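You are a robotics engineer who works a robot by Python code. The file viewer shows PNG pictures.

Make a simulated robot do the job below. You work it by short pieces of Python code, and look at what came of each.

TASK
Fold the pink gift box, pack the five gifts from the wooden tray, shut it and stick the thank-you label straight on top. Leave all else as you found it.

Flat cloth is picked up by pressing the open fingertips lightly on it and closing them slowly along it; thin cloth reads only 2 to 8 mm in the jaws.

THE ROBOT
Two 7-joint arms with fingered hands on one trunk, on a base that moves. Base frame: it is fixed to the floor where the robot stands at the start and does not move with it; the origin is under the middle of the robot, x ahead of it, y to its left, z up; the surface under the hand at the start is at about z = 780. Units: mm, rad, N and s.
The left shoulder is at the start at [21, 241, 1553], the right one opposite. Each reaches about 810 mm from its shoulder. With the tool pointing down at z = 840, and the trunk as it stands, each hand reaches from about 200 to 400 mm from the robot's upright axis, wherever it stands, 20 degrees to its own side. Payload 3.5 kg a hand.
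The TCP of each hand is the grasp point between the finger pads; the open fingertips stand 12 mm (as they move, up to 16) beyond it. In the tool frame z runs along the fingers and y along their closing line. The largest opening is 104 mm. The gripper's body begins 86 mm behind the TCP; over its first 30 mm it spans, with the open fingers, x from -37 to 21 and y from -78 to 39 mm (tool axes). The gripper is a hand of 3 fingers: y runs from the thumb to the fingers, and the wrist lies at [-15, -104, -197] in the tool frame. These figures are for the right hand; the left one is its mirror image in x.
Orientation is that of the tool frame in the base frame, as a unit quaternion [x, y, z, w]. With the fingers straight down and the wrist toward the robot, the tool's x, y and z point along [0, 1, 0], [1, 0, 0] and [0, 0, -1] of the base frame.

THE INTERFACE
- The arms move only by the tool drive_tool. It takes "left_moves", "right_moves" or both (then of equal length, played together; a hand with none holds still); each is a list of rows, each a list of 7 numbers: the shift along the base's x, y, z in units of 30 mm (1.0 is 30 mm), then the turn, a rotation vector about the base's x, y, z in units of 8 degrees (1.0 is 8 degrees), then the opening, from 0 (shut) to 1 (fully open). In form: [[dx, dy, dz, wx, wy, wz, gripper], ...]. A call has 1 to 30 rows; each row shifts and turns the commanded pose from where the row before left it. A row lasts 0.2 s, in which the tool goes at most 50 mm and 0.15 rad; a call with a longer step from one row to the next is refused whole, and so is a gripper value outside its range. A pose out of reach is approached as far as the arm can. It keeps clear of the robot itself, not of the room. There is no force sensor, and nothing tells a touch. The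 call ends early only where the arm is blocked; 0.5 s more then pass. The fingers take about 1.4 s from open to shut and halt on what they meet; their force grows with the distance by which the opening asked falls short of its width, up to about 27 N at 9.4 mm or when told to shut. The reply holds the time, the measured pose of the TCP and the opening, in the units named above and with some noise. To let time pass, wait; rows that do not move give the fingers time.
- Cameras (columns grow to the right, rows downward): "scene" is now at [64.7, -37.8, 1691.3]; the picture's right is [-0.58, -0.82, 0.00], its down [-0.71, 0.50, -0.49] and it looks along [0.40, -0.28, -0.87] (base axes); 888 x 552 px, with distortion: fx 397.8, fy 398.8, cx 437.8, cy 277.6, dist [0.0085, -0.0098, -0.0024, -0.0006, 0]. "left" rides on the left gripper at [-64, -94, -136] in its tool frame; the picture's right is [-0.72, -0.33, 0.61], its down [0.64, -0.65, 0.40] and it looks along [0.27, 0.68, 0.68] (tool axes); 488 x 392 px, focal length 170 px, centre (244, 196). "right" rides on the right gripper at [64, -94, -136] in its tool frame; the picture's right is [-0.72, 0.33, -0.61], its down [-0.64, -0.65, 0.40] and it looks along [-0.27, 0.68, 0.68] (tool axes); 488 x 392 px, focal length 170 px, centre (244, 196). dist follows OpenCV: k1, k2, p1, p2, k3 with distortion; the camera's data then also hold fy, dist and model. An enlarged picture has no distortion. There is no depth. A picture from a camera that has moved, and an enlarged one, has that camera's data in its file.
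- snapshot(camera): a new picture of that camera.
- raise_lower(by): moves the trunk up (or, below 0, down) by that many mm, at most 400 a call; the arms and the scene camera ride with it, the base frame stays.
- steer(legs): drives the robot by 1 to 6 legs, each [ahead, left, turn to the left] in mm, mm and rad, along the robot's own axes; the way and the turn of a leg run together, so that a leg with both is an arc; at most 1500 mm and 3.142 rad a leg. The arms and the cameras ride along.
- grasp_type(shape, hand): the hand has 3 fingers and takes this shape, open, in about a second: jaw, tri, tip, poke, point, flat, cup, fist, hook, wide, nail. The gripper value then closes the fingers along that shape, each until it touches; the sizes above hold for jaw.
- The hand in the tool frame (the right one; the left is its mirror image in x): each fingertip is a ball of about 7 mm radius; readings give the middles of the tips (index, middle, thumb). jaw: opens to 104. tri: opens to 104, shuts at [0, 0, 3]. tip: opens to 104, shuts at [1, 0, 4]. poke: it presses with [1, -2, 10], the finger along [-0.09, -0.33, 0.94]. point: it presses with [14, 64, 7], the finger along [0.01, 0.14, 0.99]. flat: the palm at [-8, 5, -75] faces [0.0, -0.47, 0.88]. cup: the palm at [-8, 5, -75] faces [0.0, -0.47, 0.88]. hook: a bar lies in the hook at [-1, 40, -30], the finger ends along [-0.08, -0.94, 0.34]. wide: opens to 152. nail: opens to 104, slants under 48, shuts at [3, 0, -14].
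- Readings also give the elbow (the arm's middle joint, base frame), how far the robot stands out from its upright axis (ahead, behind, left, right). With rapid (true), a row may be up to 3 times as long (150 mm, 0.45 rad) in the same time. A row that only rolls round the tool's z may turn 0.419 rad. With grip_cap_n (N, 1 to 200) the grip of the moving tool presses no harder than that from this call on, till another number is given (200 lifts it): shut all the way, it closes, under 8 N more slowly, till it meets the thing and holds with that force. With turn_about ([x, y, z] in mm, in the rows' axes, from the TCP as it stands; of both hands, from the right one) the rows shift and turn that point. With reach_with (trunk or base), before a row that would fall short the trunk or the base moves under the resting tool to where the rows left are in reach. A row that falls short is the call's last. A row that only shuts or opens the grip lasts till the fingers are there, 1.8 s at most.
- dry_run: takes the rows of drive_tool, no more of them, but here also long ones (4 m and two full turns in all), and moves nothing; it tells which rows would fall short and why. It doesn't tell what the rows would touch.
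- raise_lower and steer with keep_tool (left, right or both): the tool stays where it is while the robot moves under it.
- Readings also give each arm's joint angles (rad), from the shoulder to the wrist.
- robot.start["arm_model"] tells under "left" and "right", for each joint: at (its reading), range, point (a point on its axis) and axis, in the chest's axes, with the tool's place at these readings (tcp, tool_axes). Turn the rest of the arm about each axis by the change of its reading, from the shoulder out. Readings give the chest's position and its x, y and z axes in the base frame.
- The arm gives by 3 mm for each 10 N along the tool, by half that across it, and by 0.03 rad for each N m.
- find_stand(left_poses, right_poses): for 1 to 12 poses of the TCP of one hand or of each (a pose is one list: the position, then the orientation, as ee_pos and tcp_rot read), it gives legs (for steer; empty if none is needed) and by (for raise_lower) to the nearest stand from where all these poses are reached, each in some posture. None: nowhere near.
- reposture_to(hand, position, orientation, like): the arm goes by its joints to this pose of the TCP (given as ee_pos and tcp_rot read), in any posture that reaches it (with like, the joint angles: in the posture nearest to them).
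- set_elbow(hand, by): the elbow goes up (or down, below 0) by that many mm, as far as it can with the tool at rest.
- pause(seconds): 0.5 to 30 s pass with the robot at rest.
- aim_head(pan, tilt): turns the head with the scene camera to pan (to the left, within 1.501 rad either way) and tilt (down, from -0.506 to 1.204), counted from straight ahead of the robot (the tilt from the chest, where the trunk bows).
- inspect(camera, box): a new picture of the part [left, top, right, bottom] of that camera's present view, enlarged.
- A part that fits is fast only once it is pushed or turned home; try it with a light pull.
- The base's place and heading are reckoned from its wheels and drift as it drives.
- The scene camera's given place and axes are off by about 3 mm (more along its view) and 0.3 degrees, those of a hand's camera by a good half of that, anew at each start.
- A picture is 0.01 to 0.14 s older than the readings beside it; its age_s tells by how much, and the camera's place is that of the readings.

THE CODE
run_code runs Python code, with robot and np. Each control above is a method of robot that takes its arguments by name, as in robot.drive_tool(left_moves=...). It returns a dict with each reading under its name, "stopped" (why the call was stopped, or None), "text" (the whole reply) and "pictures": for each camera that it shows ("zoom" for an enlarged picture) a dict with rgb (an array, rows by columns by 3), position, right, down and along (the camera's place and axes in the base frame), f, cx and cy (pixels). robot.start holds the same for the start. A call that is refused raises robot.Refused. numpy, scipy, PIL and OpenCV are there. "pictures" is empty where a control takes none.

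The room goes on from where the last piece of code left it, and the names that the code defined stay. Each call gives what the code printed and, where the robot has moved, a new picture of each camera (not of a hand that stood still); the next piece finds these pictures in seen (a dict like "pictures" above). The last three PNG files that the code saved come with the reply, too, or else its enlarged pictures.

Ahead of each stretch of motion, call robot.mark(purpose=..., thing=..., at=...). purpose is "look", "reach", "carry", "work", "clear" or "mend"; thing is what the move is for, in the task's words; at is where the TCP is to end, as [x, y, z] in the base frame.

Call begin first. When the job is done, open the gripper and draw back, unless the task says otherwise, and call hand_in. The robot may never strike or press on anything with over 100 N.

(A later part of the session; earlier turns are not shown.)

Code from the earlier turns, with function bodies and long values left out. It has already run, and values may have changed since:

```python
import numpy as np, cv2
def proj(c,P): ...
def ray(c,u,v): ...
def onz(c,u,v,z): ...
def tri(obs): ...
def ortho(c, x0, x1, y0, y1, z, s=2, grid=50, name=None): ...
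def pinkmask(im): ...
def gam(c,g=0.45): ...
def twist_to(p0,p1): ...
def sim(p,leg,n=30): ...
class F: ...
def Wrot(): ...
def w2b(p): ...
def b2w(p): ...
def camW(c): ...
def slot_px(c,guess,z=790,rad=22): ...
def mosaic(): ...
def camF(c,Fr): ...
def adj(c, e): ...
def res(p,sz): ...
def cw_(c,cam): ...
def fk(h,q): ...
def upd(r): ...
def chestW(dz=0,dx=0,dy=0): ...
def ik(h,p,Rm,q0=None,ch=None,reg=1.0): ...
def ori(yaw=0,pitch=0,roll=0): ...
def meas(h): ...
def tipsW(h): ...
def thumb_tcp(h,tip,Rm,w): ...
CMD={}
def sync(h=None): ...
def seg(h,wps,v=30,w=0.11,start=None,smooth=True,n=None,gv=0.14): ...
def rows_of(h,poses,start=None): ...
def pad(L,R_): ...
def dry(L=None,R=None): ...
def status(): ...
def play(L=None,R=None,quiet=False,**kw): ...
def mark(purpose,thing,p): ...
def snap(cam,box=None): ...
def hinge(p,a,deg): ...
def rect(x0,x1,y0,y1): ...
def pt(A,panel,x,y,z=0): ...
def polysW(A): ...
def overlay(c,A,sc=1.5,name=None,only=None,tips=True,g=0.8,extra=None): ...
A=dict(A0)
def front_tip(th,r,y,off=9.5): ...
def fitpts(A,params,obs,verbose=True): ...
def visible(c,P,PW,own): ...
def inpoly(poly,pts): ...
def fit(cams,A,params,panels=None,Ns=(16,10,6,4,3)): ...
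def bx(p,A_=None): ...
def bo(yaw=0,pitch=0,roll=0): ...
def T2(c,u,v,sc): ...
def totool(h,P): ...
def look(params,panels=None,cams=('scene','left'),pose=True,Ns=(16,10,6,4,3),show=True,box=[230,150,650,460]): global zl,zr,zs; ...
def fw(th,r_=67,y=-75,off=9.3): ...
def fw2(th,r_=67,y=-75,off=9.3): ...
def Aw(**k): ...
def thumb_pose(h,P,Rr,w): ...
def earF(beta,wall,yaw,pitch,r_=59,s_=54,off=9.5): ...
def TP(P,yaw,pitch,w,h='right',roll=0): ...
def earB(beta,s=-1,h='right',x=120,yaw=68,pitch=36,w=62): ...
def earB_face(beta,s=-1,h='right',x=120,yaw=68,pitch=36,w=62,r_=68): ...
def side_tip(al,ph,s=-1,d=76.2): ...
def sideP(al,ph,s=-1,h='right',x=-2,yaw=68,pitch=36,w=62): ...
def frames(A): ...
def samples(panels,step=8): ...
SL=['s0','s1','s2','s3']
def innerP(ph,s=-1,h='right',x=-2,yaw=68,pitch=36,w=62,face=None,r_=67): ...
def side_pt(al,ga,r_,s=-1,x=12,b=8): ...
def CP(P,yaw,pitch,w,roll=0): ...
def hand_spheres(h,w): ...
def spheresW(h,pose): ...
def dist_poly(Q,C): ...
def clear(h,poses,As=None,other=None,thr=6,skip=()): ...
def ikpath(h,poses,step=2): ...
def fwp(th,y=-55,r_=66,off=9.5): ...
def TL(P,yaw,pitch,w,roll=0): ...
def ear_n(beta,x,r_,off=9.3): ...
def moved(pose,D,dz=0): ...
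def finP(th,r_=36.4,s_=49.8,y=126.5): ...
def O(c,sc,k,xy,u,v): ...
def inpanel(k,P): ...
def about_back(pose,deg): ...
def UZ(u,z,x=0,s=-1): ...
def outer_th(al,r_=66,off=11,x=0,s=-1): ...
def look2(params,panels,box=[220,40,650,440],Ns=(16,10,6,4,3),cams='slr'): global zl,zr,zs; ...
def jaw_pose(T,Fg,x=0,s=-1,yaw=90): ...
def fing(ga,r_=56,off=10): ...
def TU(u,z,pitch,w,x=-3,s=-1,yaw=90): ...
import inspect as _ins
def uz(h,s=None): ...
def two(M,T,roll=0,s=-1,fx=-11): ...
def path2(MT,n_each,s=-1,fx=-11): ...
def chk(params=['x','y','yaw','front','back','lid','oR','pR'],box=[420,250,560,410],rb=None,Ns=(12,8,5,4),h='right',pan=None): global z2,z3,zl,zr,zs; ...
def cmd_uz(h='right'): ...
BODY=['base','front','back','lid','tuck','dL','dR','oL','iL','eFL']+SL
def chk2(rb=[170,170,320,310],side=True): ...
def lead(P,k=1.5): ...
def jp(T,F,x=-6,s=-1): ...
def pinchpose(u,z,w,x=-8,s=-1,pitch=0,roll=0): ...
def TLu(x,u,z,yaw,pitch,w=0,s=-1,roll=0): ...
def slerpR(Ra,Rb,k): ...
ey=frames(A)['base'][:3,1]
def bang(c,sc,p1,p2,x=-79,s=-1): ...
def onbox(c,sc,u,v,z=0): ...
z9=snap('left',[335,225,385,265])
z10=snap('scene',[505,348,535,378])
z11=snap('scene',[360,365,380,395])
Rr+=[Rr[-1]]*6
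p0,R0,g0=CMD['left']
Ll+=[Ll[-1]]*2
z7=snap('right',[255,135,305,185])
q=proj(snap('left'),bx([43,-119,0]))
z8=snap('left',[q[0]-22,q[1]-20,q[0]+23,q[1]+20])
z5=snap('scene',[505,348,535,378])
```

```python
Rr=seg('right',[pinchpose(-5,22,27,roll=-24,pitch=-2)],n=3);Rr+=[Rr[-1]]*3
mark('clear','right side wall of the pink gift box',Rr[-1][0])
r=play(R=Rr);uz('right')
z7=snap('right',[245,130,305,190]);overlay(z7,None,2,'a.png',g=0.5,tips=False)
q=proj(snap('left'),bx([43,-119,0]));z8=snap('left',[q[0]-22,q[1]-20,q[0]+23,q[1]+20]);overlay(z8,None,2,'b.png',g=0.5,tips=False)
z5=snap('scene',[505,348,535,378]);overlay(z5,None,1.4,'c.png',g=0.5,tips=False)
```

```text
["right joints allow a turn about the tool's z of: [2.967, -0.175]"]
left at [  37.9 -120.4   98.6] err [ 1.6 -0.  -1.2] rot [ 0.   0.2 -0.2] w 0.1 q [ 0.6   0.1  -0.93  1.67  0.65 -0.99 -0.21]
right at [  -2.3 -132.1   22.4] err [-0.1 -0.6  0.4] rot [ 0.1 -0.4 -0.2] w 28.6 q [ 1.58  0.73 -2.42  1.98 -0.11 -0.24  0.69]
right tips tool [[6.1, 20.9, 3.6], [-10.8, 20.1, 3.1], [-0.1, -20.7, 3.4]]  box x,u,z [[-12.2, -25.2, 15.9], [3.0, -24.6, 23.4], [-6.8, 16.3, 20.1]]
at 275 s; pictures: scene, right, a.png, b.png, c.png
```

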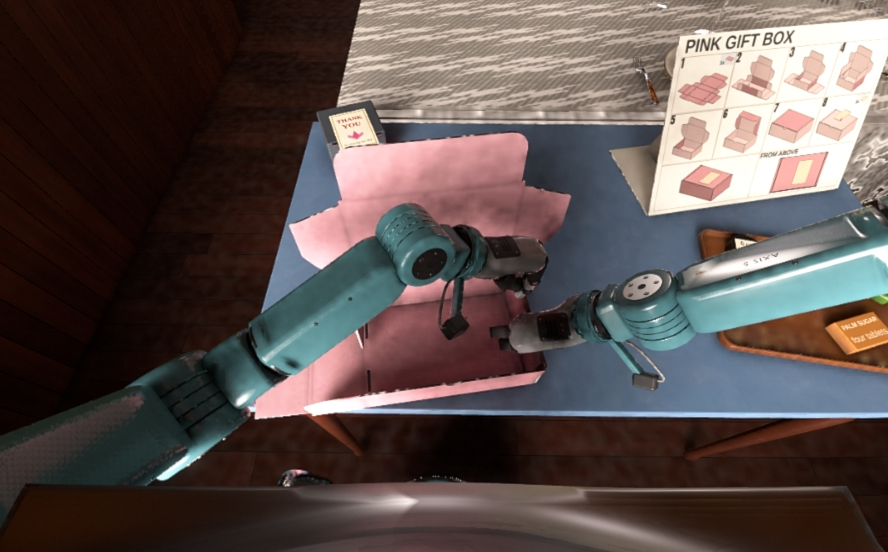

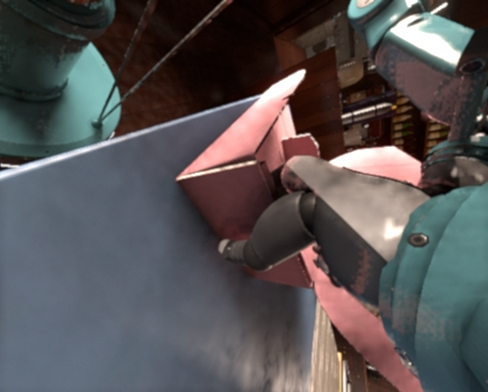

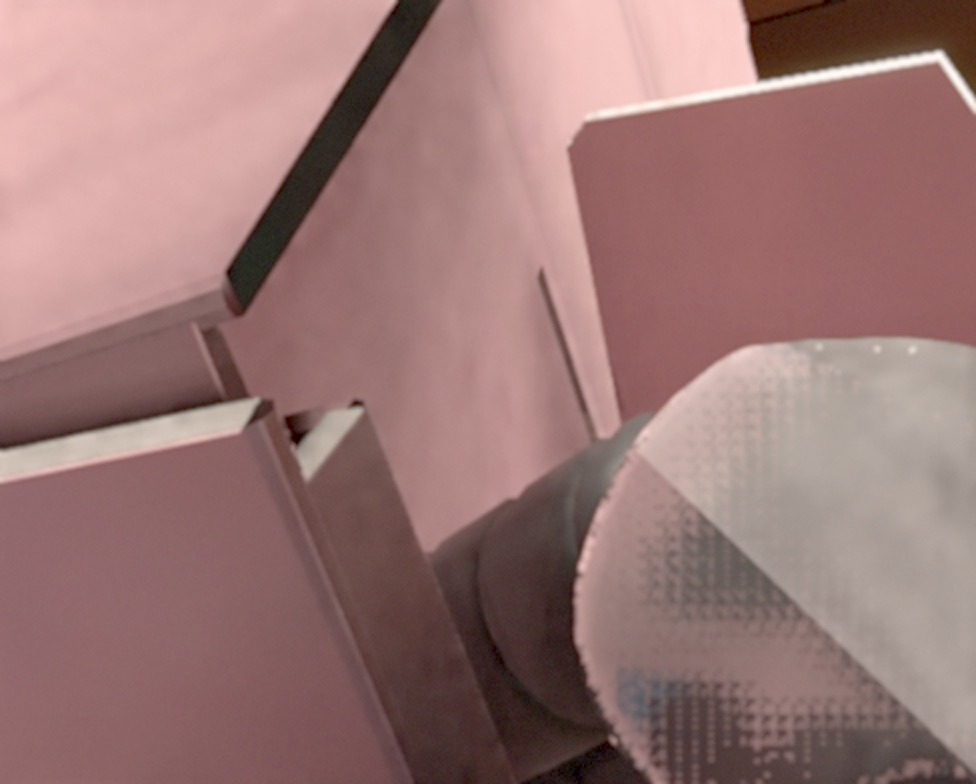

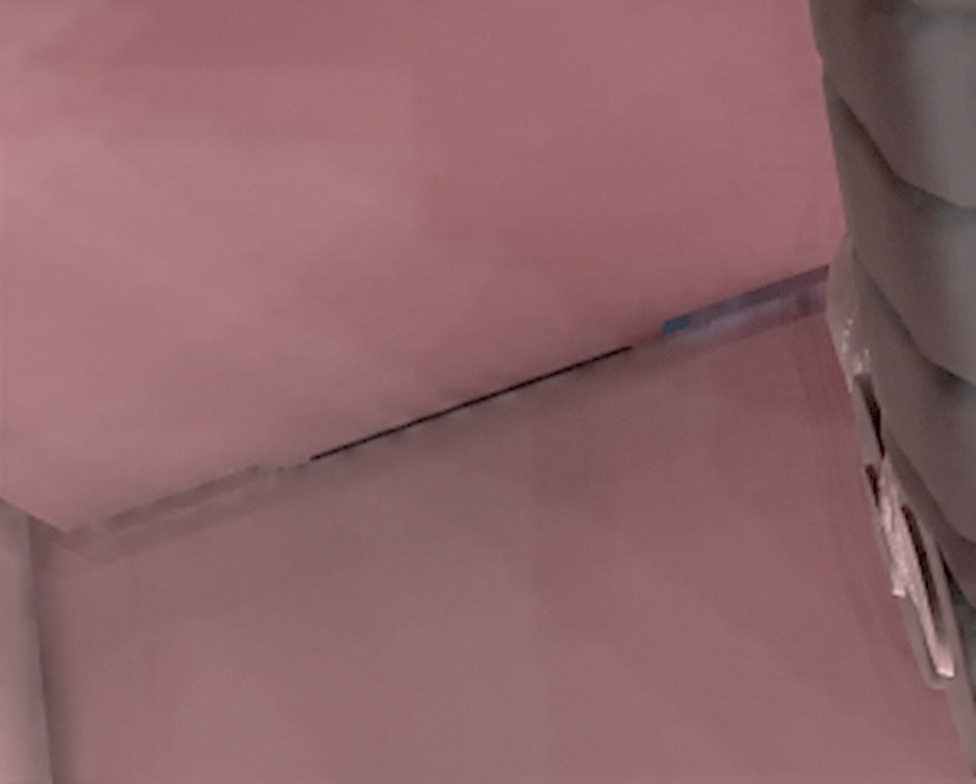

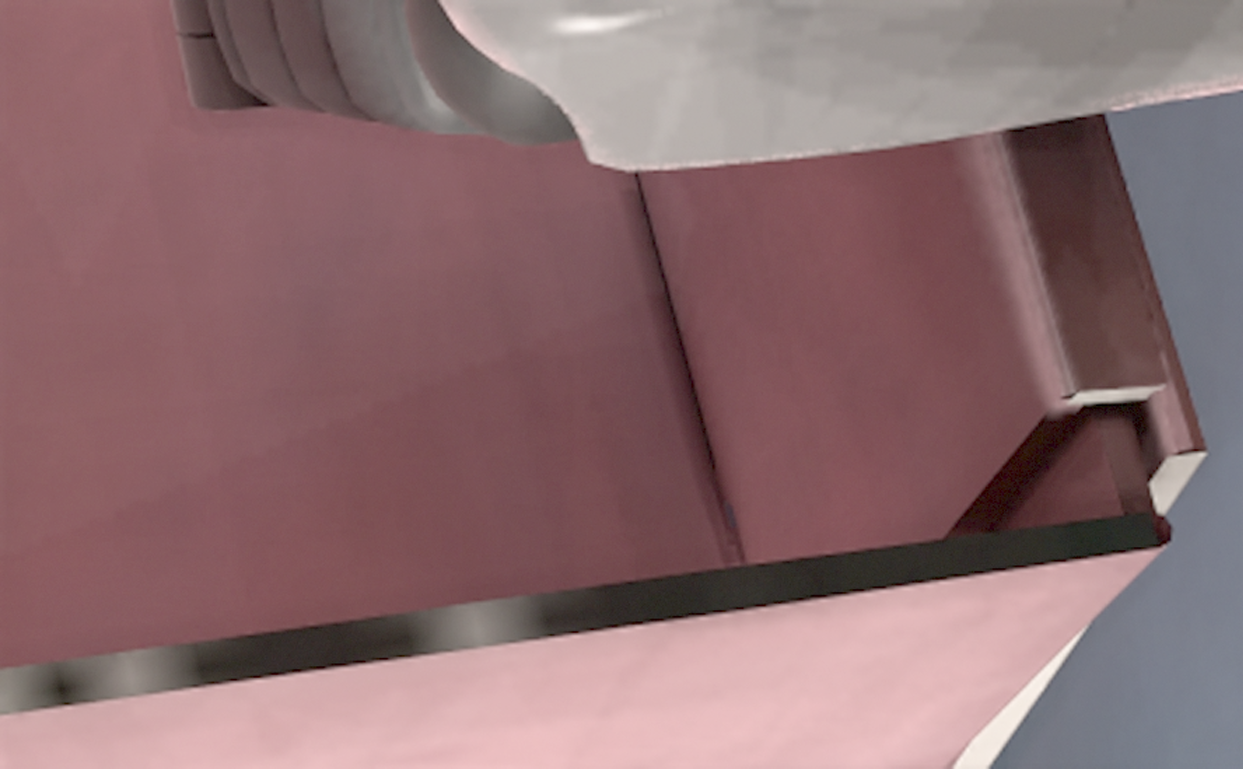

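```python
zs=snap('scene',[220,40,650,440]);zl=snap('left');zr=snap('right')
A.update(oR=89,pR=180,qR=-20)
fit([zs,zl,zr],A,['x','y','yaw','front','back','lid','tuck','eBL','eFL','oL'],BODY+['eBL'],Ns=(12,8,5,4))
overlay(zs,A,1.5,'a.png')
q=proj(snap('scene'),bx([40,291,0]));z8=snap('scene',[q[0]-20,q[1]-16,q[0]+20,q[1]+16]);overlay(z8,None,1.3,'b.png',g=0.9,tips=False)
z9=snap('scene',[235,300,400,440]);overlay(z9,A,1.5,'c.png',g=0.9)
for k in ('earF','wv','SL'): print(k,globals().get(k))
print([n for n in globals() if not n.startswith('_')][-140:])
```

```text
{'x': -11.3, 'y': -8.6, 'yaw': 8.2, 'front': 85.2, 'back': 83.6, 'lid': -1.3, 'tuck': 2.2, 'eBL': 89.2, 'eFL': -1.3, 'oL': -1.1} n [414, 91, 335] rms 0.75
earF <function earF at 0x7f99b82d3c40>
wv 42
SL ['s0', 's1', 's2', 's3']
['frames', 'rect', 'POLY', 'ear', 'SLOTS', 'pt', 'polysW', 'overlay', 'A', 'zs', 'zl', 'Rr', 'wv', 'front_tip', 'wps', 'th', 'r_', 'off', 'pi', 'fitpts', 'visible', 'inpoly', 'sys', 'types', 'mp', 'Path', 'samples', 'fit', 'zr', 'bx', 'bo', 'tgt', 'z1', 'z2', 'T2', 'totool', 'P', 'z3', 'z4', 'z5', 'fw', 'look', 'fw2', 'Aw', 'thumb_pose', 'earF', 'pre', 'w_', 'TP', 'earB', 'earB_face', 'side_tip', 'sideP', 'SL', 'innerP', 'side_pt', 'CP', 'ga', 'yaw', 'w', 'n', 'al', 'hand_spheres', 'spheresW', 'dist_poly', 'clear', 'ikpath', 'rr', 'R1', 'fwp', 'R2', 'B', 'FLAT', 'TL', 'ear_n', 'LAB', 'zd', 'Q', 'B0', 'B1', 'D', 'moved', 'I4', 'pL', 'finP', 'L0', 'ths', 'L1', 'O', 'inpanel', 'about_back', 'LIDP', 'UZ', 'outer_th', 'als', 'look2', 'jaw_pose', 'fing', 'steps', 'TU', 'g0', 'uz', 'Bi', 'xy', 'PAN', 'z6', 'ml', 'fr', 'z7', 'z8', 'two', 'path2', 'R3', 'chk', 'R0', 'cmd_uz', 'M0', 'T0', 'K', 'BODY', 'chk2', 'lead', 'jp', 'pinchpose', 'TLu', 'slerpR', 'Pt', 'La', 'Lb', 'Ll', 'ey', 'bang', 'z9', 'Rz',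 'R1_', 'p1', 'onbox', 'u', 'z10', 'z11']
at 275 s; pictures: a.png, b.png, c.png
```

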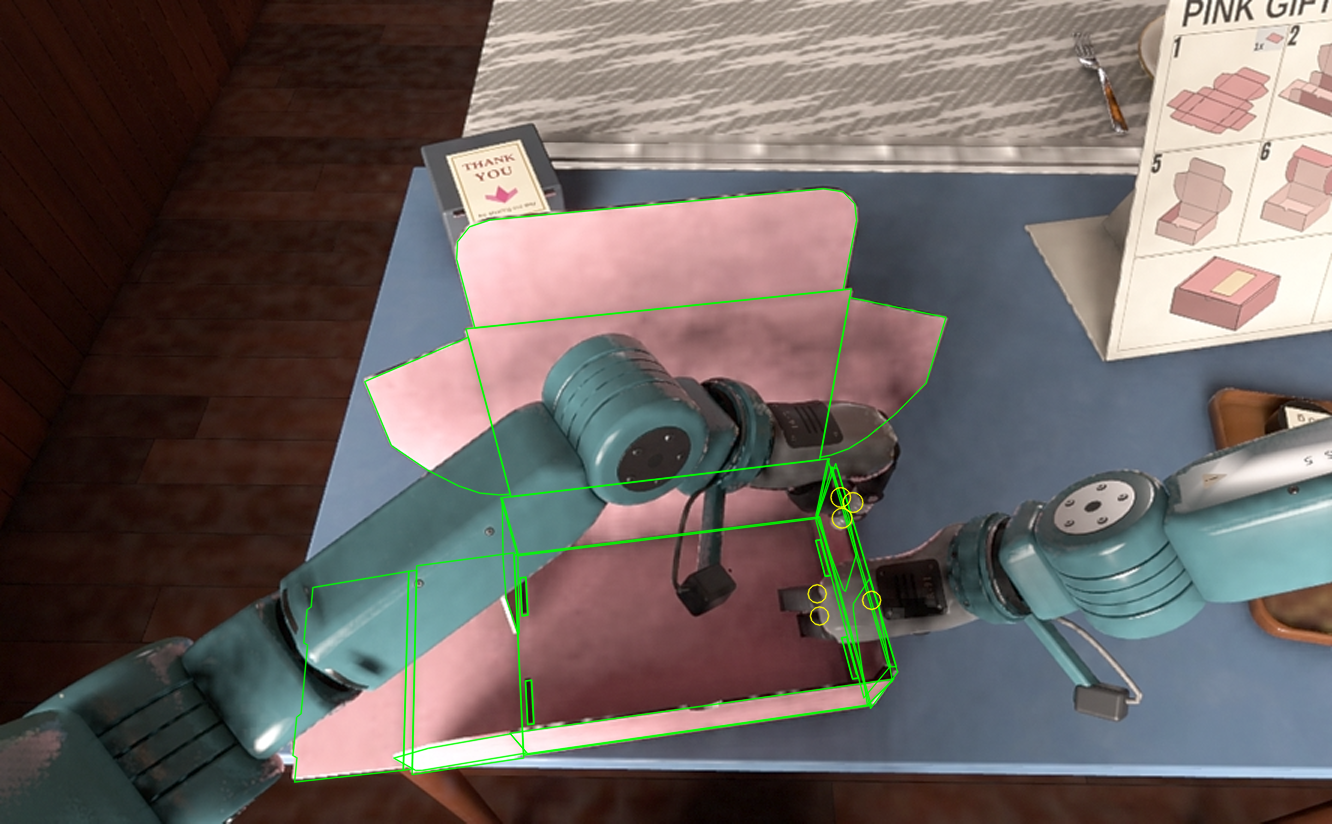

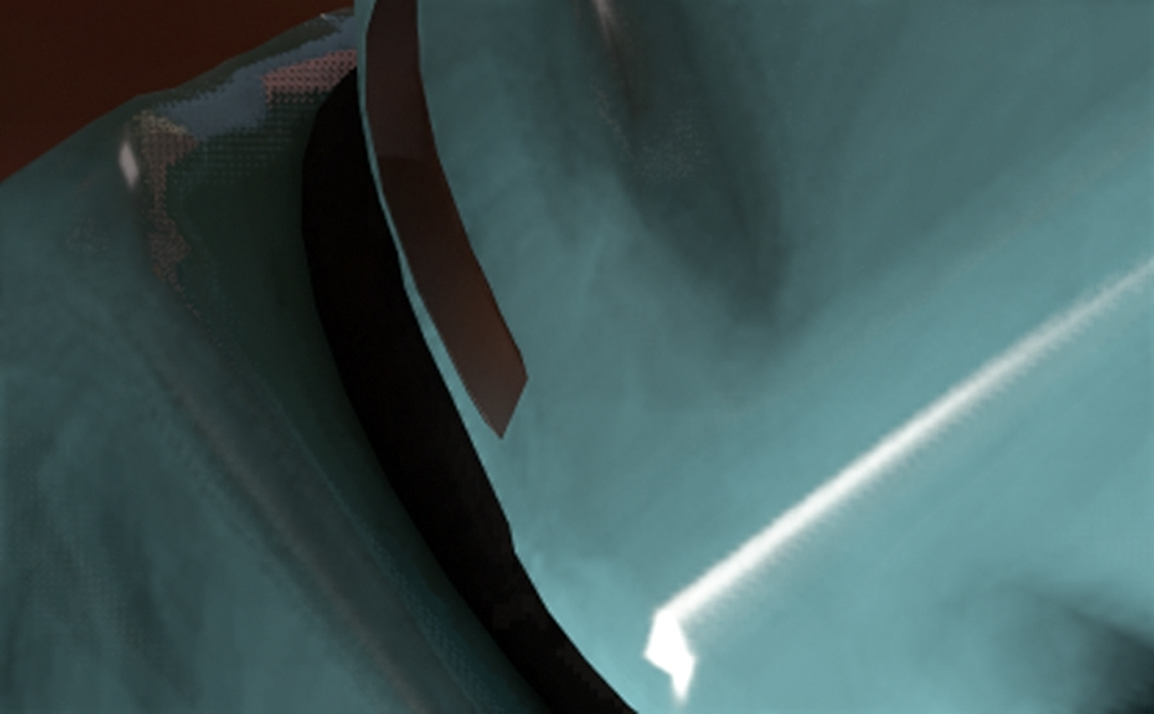

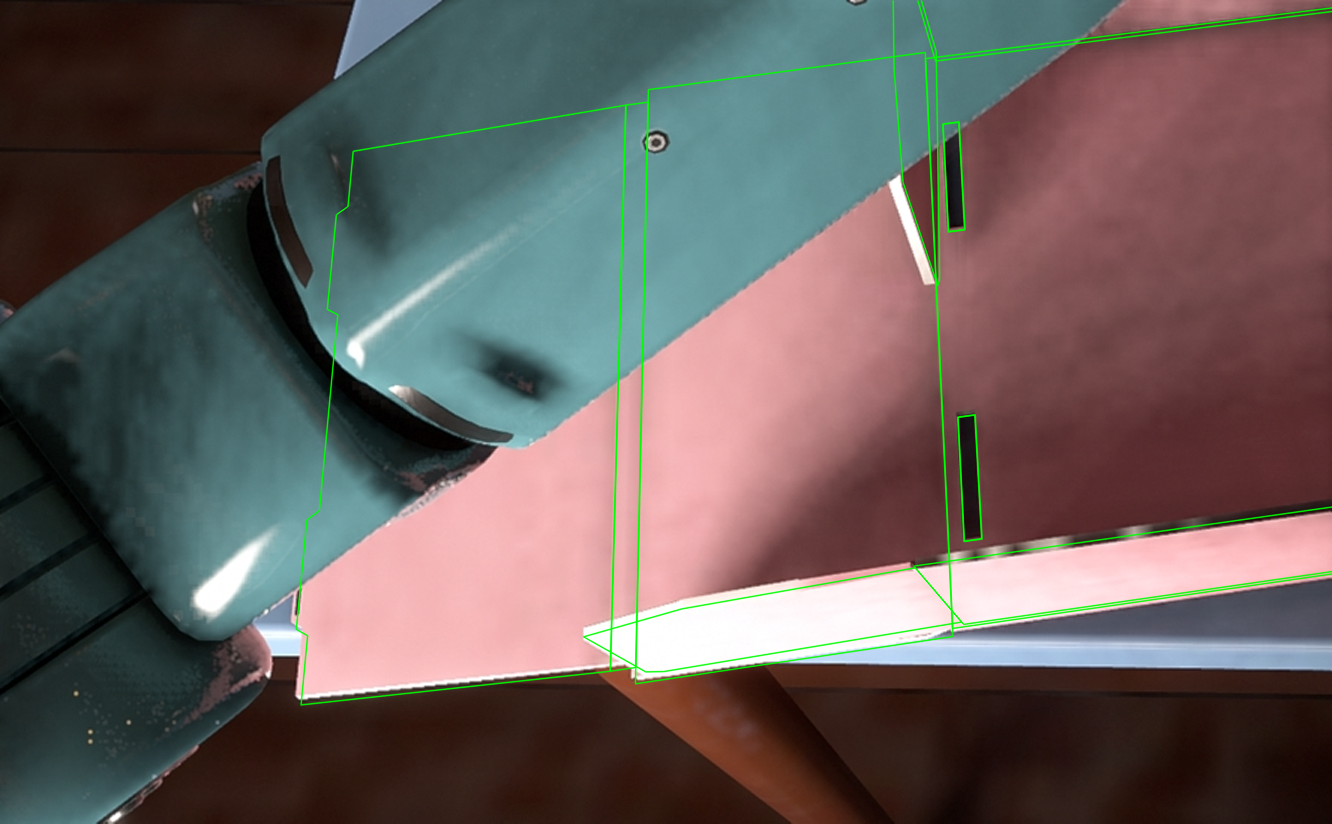

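```python
A.update(oL=0,eFL=0)
def earFL(beta,yaw,pitch,wall=86,r_=58,s_=54,off=9.5,w=62,dz=0):
    return thumb_pose('left',pt(Aw(front=wall,eFL=beta),'eFL',-81-r_,125.3+s_,-off)+[0,0,dz],bo(yaw,pitch),w)
HOLD=CP([-5,-18,3.5],80,15,0)
p0,R0,g0=CMD['right']
Rr=[CMD['right']]*2+seg('right',[(p0+[-4,0,45],slerpR(R0,HOLD[1],0.15),g0),(bx([-12,-118,103]),slerpR(R0,HOLD[1],0.45),g0),(bx([-8,-70,98]),slerpR(R0,HOLD[1],0.85),0.1),(bx([-5,-26,45]),HOLD[1],0),(HOLD[0]+[0,0,12],HOLD[1],0,22),(*HOLD,6)],v=32)
pre=earFL(0,-65,17,off=19)
p0,R0,g0=CMD['left']
Ll=seg('left',[(bx([20,-80,122]),R0,0.05),(bx([-40,90,125]),pre[1],0.5),(pre[0]+[0,0,42],pre[1],pre[2]),(pre[0],pre[1],pre[2],18)],v=36)
print(len(Ll),len(Rr))
n=max(len(Ll),len(Rr));Ll+=[Ll[-1]]*(n-len(Ll));Rr+=[Rr[-1]]*(n-len(Rr))
clear('left',Ll,other=Rr,thr=12);clear('right',Rr,other=Ll,thr=8)
bs=np.r_[np.arange(0,140,10),140,146,151]
E=[earFL(b,np.interp(b,[0,60,150],[-65,-75,-100]),np.interp(b,[0,150],[17,20]),wall=np.interp(b,[0,40,90],[88,88,85.3])) for b in bs]
clear('left',E,As=[Aw(eFL=min(b,148),front=np.interp(b,[0,40,90],[88,88,85.3])) for b in bs],other=[HOLD],thr=12)
n_,C,r_=spheresW('left',E[0]);print(C[[n_.index('cam'),n_.index('wrist')]].round())
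Le=seg('left',E,start=Ll[-1],v=12)
print(len(Le));dry(L=Ll+Le,R=Rr)
```

```text
11 13
clear left 13 {'eFL': (7.4, 'thumb', 9), 'front': (-0.4, 'tip', 10)}
clear right 13 {'base': (-8.7, 'thumb', 12), 'eFR': (1.6, 'thumb', 2), 'oR': (4.2, 'thumb', 3), 'bR': (3.7, 'thumb', 3), 'iR': (7.7, 'thumb', 5), 'table': (-7.8, 'thumb', 12)}
clear left 17 {'front': (7.3, 'tip', 0), 'eFL': (-3.5, 'thumb', 16)}
[[-239.  206.  177.]
 [-181.  265.  228.]]
13
DRY 26 left hand would fall short: row 8 (row 8: joint 4 at its end (1 is at the shoulder); short by 10.0 mm and 0.0 rad; another posture of the arm reaches the last pose; with reach_with the robot looks for a place from which the rows are in reach)
left fingertips at the last pose, as now bent (base frame): [[510.0, -666.0, 855.0], [522.0, -654.0, 854.0], [522.0, -663.0, 861.0]]
right fingertips at the last pose, as now bent (base frame): [[563.0, -615.0, 788.0], [568.0, -598.0, 789.0], [604.0, -619.0, 778.0]]
at 275 s; pictures: scene
```

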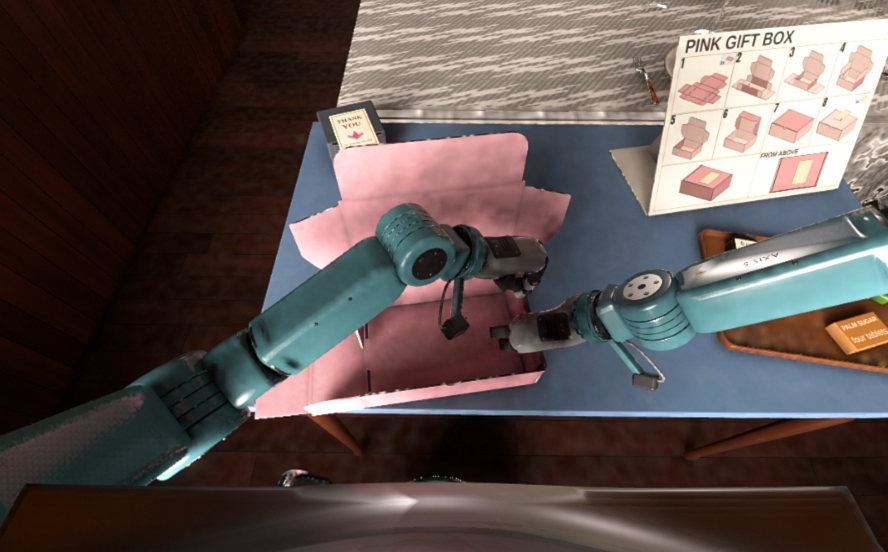

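```python
pre=earFL(0,-76,34,off=20)
Ll=seg('left',[(bx([20,-80,122]),R0,0.05),(bx([-35,80,122]),slerpR(R0,pre[1],0.8),0.5),(pre[0]+[0,0,36],pre[1],pre[2]),(pre[0],pre[1],pre[2],18)],v=34)
p0r,R0r,g0r=CMD['right']
Rr=[CMD['right']]*2+seg('right',[(p0r+[-4,-2,45],slerpR(R0r,HOLD[1],0.08),g0r),(bx([-12,-120,106]),slerpR(R0r,HOLD[1],0.35),g0r),(bx([-8,-70,100]),slerpR(R0r,HOLD[1],0.85),0.1),(bx([-5,-26,45]),HOLD[1],0),(HOLD[0]+[0,0,12],HOLD[1],0,22),(*HOLD,6)],v=32)
n=max(len(Ll),len(Rr));Ll+=[Ll[-1]]*(n-len(Ll));Rr+=[Rr[-1]]*(n-len(Rr))
clear('left',Ll,other=Rr,thr=12);clear('right',Rr,other=Ll,thr=8)
E=[earFL(b,np.interp(b,[0,60,150],[-76,-80,-100]),np.interp(b,[0,150],[34,24]),wall=np.interp(b,[0,40,90],[88,88,85.3])) for b in bs]
clear('left',E,As=[Aw(eFL=min(b,148),front=np.interp(b,[0,40,90],[88,88,85.3])) for b in bs],other=[HOLD],thr=12)
Le=seg('left',E,start=Ll[-1],v=11)
print(len(Le));dry(L=Ll+Le,R=Rr)
```

```text
clear left 13 {'eFL': (8.3, 'thumb', 10), 'front': (11.7, 'tip', 12)}
clear right 13 {'base': (-8.7, 'thumb', 12), 'eFR': (2.0, 'thumb', 0), 'oR': (6.5, 'thumb', 0), 'bR': (6.5, 'thumb', 3), 'table': (-7.8, 'thumb', 12)}
clear left 17 {'front': (10.8, 'tip', 16), 'eFL': (-3.6, 'thumb', 16)}
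15
DRY 28 every row is in reach
left fingertips at the last pose, as now bent (base frame): [[508.0, -666.0, 857.0], [520.0, -654.0, 857.0], [521.0, -663.0, 864.0]]
right fingertips at the last pose, as now bent (base frame): [[563.0, -614.0, 788.0], [568.0, -598.0, 789.0], [604.0, -619.0, 778.0]]
at 275 s; pictures: scene
```

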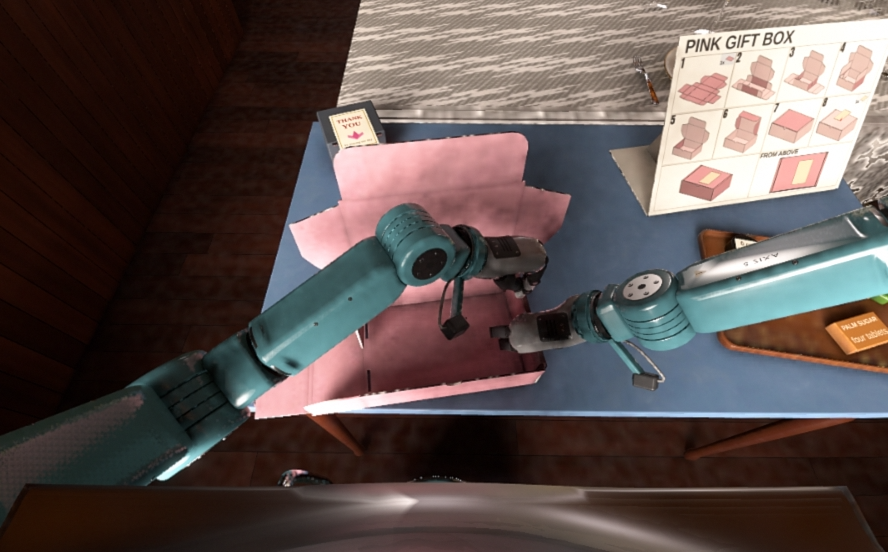

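```python
Rr=[(p,R_,max(g,0.04)) for p,R_,g in Rr]
mark('reach','left front ear of the pink gift box',Ll[-1][0])
play(L=Ll,R=Rr)
zs=snap('scene',[220,40,650,440]);zl=snap('left');zr=snap('right')
BODY=['base','front','back','lid','tuck','dL','dR','oL','iL','eFL','oR','eBL']+SL
fit([zs,zl,zr],A,['x','y','yaw','front','back','lid','eBL','eFL'],BODY,Ns=(12,8,5,4))
uz('left');uz('right')
overlay(zs,A,1.5,'a.png');overlay(zl,A,2.2,'b.png',g=0.9)
```

```text
["left joints allow a turn about the tool's z of: [3.491, -1.222]", "right joints allow a turn about the tool's z of: [2.793, -4.538]"]
left at [-127.5  127.2   77.9] err [ 0.9  1.6 -0.9] rot [0.1 0.1 0. ] w 61.1 q [-0.35  1.   -0.46  2.2   1.99 -0.36 -1.57]
right at [-14.7 -25.8  15. ] err [-1.   1.4 11.5] rot [ 0.5 -0.3 -0.1] w 5.6 q [ 1.42  0.52 -2.25  1.67  0.23  0.14  0.84]
{'x': -10.6, 'y': -8.0, 'yaw': 8.1, 'front': 84.4, 'back': 84.1, 'lid': -1.7, 'eBL': 89.2, 'eFL': -1.6} n [472, 311, 356] rms 0.6
left tips tool [[-6.3, 38.4, 4.1], [10.7, 37.9, 3.3], [-0.4, -40.1, 3.5]]  box x,u,z [[-94.5, -12.3, 95.9], [-78.2, -7.4, 96.2], [-104.9, 52.6, 52.7]]
right tips tool [[6.2, 9.0, 4.1], [-10.3, 9.6, 4.0], [0.8, -7.5, 2.4]]  box x,u,z [[-11.0, -121.7, 13.4], [5.4, -119.4, 13.8], [-8.5, -104.7, 10.7]]
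at 279 s; pictures: scene, right, left, a.png, b.png
```

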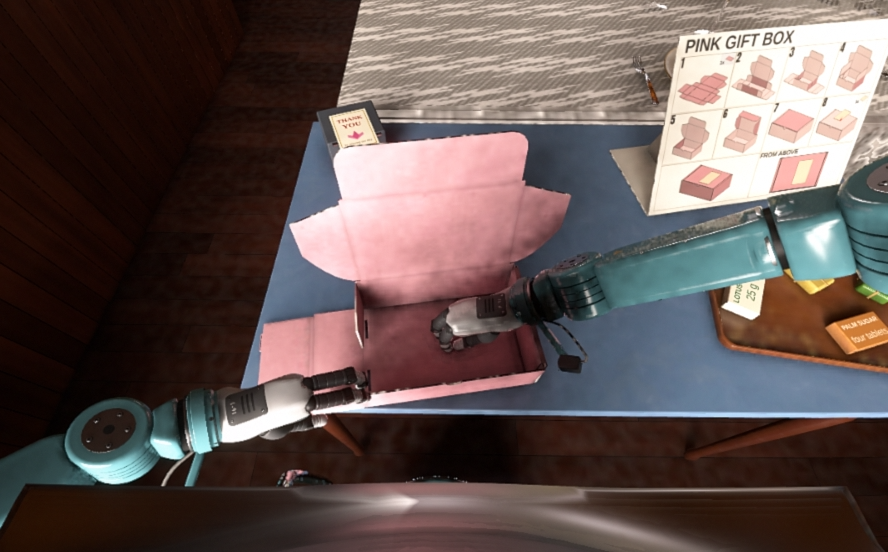

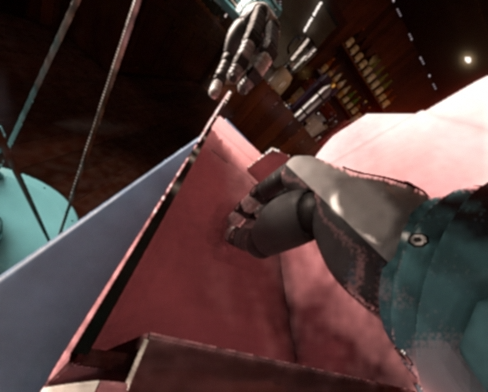

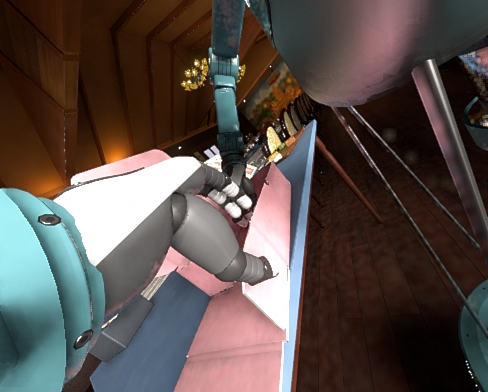

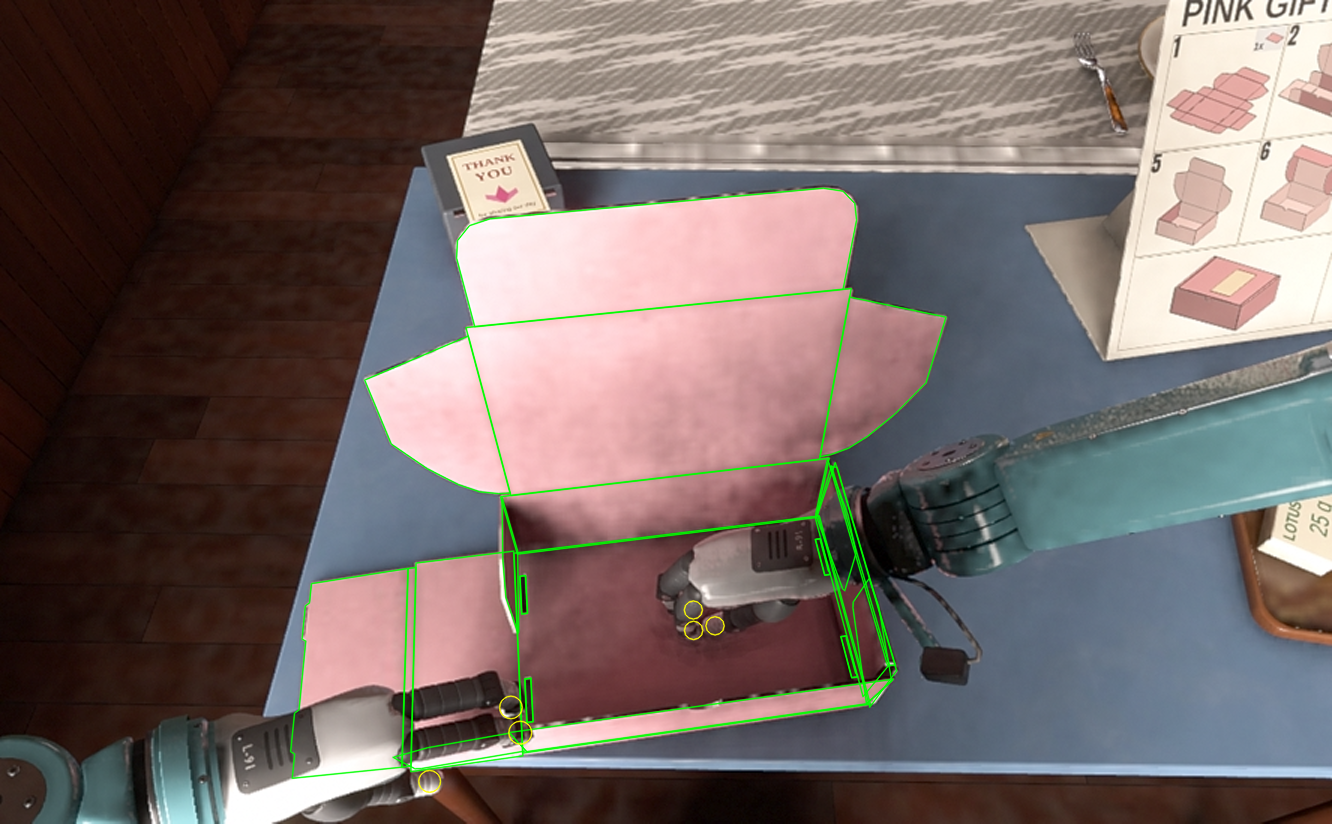

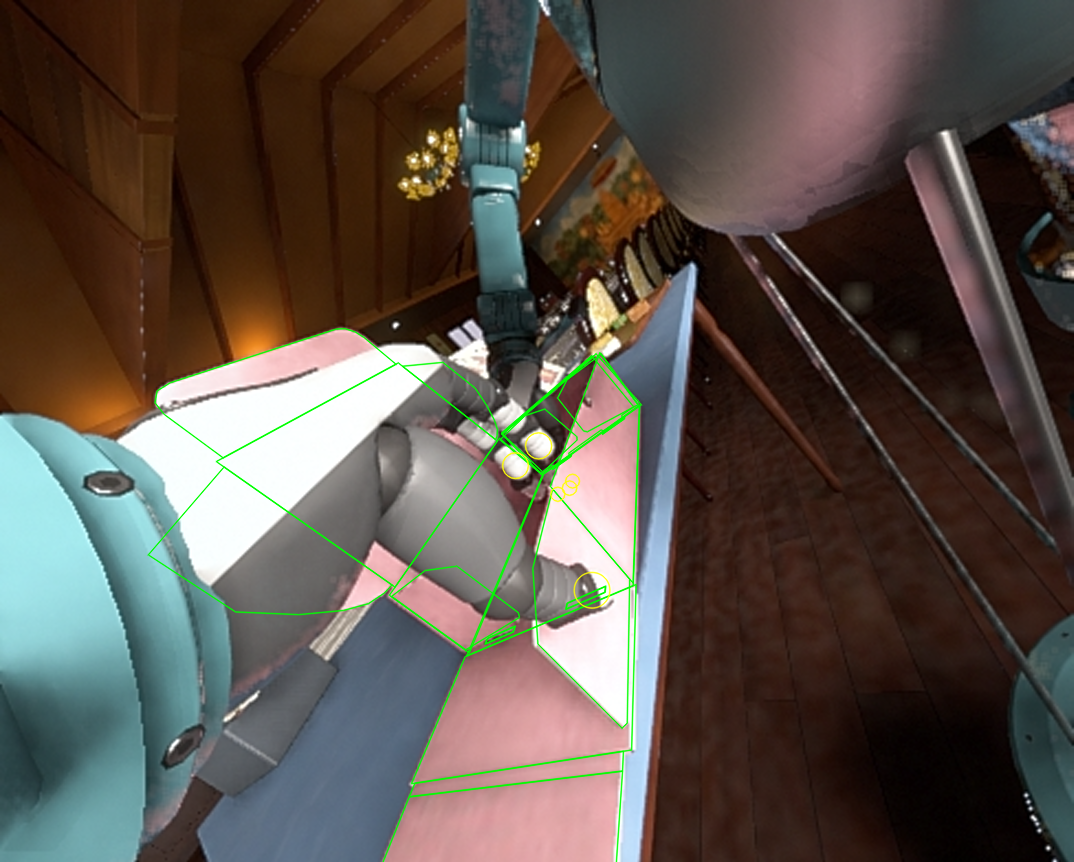

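```python
E=[earFL(b,np.interp(b,[0,60,150],[-76,-80,-100]),np.interp(b,[0,150],[34,24]),wall=np.interp(b,[0,40,90],[88,88,85.0]),r_=60) for b in bs]
Le=seg('left',E,v=11);Le+=[Le[-1]]*8
mark('work','left front ear of the pink gift box',Le[-1][0])
play(L=Le)
A.update(eFL=148)
zs=snap('scene',[220,40,650,440]);zl=snap('left');zr=snap('right')
fit([zs,zl,zr],A,['x','y','yaw','front','back','lid','eBL','eFL'],BODY,Ns=(12,8,5,4))
uz('left')
overlay(zs,A,1.5,'a.png');overlay(zl,A,2.2,'b.png',g=0.9)
```

```text
["left joints allow a turn about the tool's z of: [4.363, -1.571]"]
left at [-74.8  31.8  78.4] err [ 0.6 -0.1 -0.9] rot [0.1 0.1 0. ] w 62.2 q [ 0.44  0.73 -0.94  1.99  1.51 -0.79 -0.98]
right at [-14.8 -24.1  16.3] err [-1.2  3.1 12.8] rot [ 0.5 -0.3 -0.1] w 6.4 q [ 1.42  0.51 -2.25  1.68  0.23  0.14  0.84]
{'x': -10.0, 'y': -8.3, 'yaw': 8.1, 'front': 84.2, 'back': 84.6, 'lid': -2.1, 'eBL': 88.9, 'eFL': 149.1} n [433, 272, 246] rms 0.51
left tips tool [[-6.3, 38.4, 4.1], [10.7, 37.9, 3.3], [-0.3, -39.7, 3.2]]  box x,u,z [[-71.0, -114.3, 90.2], [-54.1, -116.5, 90.7], [-52.7, -44.6, 59.4]]
at 285 s; pictures: scene, left, a.png, b.png
```

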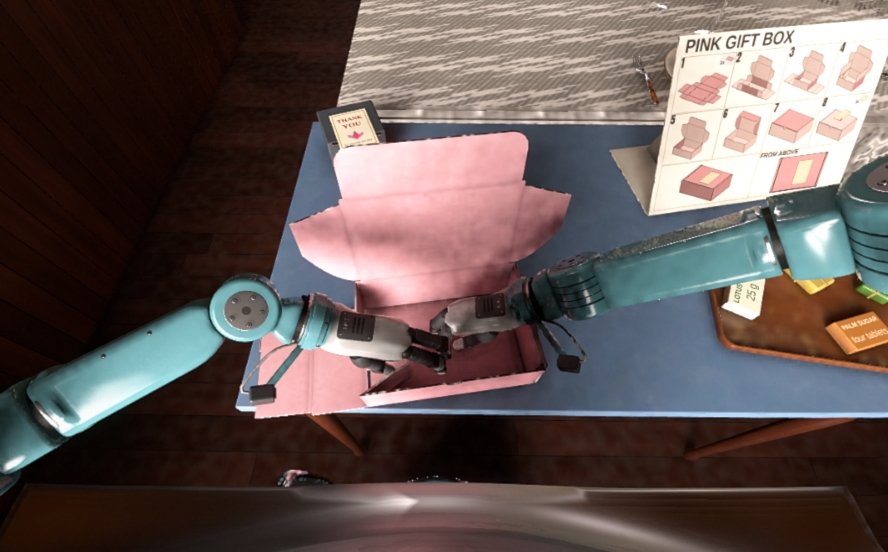

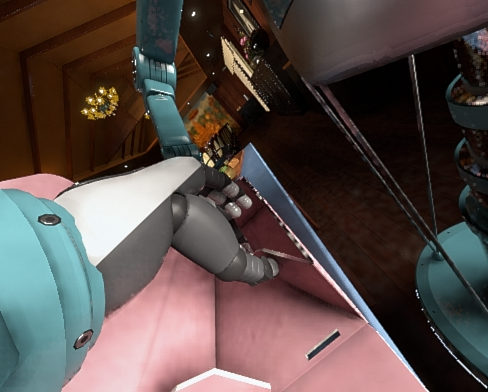

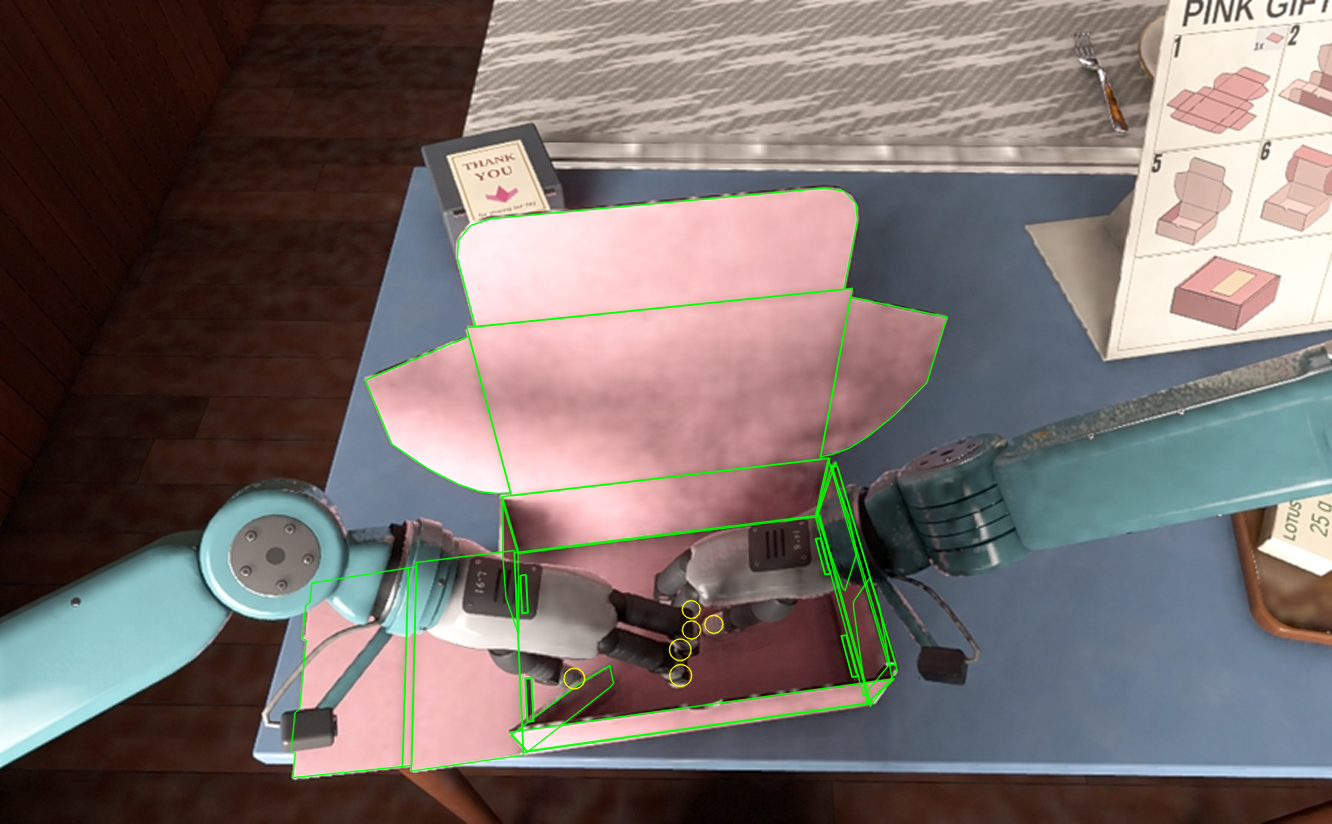

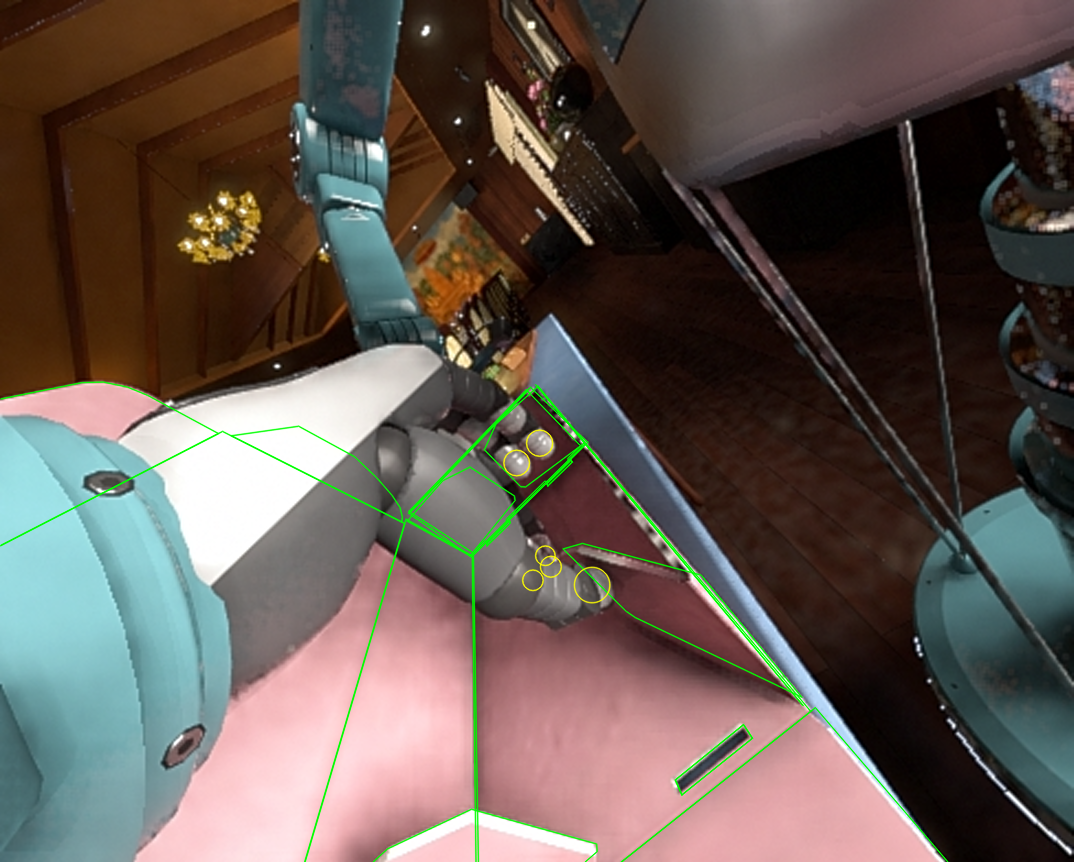

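```python
def TLy(x,y,z,yaw=-68,pitch=36,w=62,roll=0): return TP([x,y,z],yaw,pitch,w,'left',roll)
Eb=[earFL(b,np.interp(b,[0,60,150],[-76,-80,-100]),np.interp(b,[0,150],[34,24]),wall=85,r_=60) for b in (135,115,95,78)]
Ll=[CMD['left']]*9+seg('left',Eb+[TLy(-22,200,56,-76,33),TLy(-6,280,34),(*TLy(-2,300,16),14)],v=24)
clear('left',Ll[12:],As=Aw(eFL=87),thr=8)
dry(L=Ll+seg('left',[TLy(-2,300,5.5),TLy(-2,285,5.5)],start=Ll[-1]))
mark('reach','left side wall of the pink gift box',Ll[-1][0])
play(L=Ll)
A.update(eFL=86)
zs=snap('scene',[220,40,650,440]);zl=snap('left');zr=snap('right')
fit([zs,zl,zr],A,['x','y','yaw','front','back','lid','eBL','eFL'],BODY,Ns=(12,8,5,4))
uz('left')
z3=snap('left',[200,200,340,340])
overlay(zs,A,1.5,'a.png');overlay(z3,A,2.2,'b.png',g=0.9)
```

```text
clear left 9 {}
DRY 22 every row is in reach
left fingertips at the last pose, as now bent (base frame): [[345.0, -572.0, 830.0], [340.0, -556.0, 830.0], [282.0, -585.0, 785.0]]
["left joints allow a turn about the tool's z of: [2.618, -1.571]"]
left at [-37.9 261.3  40.4] err [ 1.3 -1.4  0.3] rot [-0.1  0.3 -0.2] w 61.6 q [-0.28  0.9  -0.16  1.69  2.38 -0.78 -1.87]
right at [-15.  -23.8  15.4] err [-1.3  3.3 11.9] rot [ 0.5 -0.3 -0.1] w 3.8 q [ 1.42  0.51 -2.25  1.67  0.23  0.14  0.84]
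{'x': -10.3, 'y': -8.0, 'yaw': 8.1, 'front': 84.2, 'back': 84.3, 'lid': -1.9, 'eBL': 89.3, 'eFL': 87.0} n [527, 454, 300] rms 0.55
left tips tool [[-6.3, 38.4, 4.1], [10.7, 37.9, 3.3], [0.5, -38.6, 3.5]]  box x,u,z [[17.3, 109.0, 59.7], [32.7, 116.2, 59.9], [0.0, 169.7, 14.9]]
at 290 s; pictures: scene, left, a.png, b.png
```

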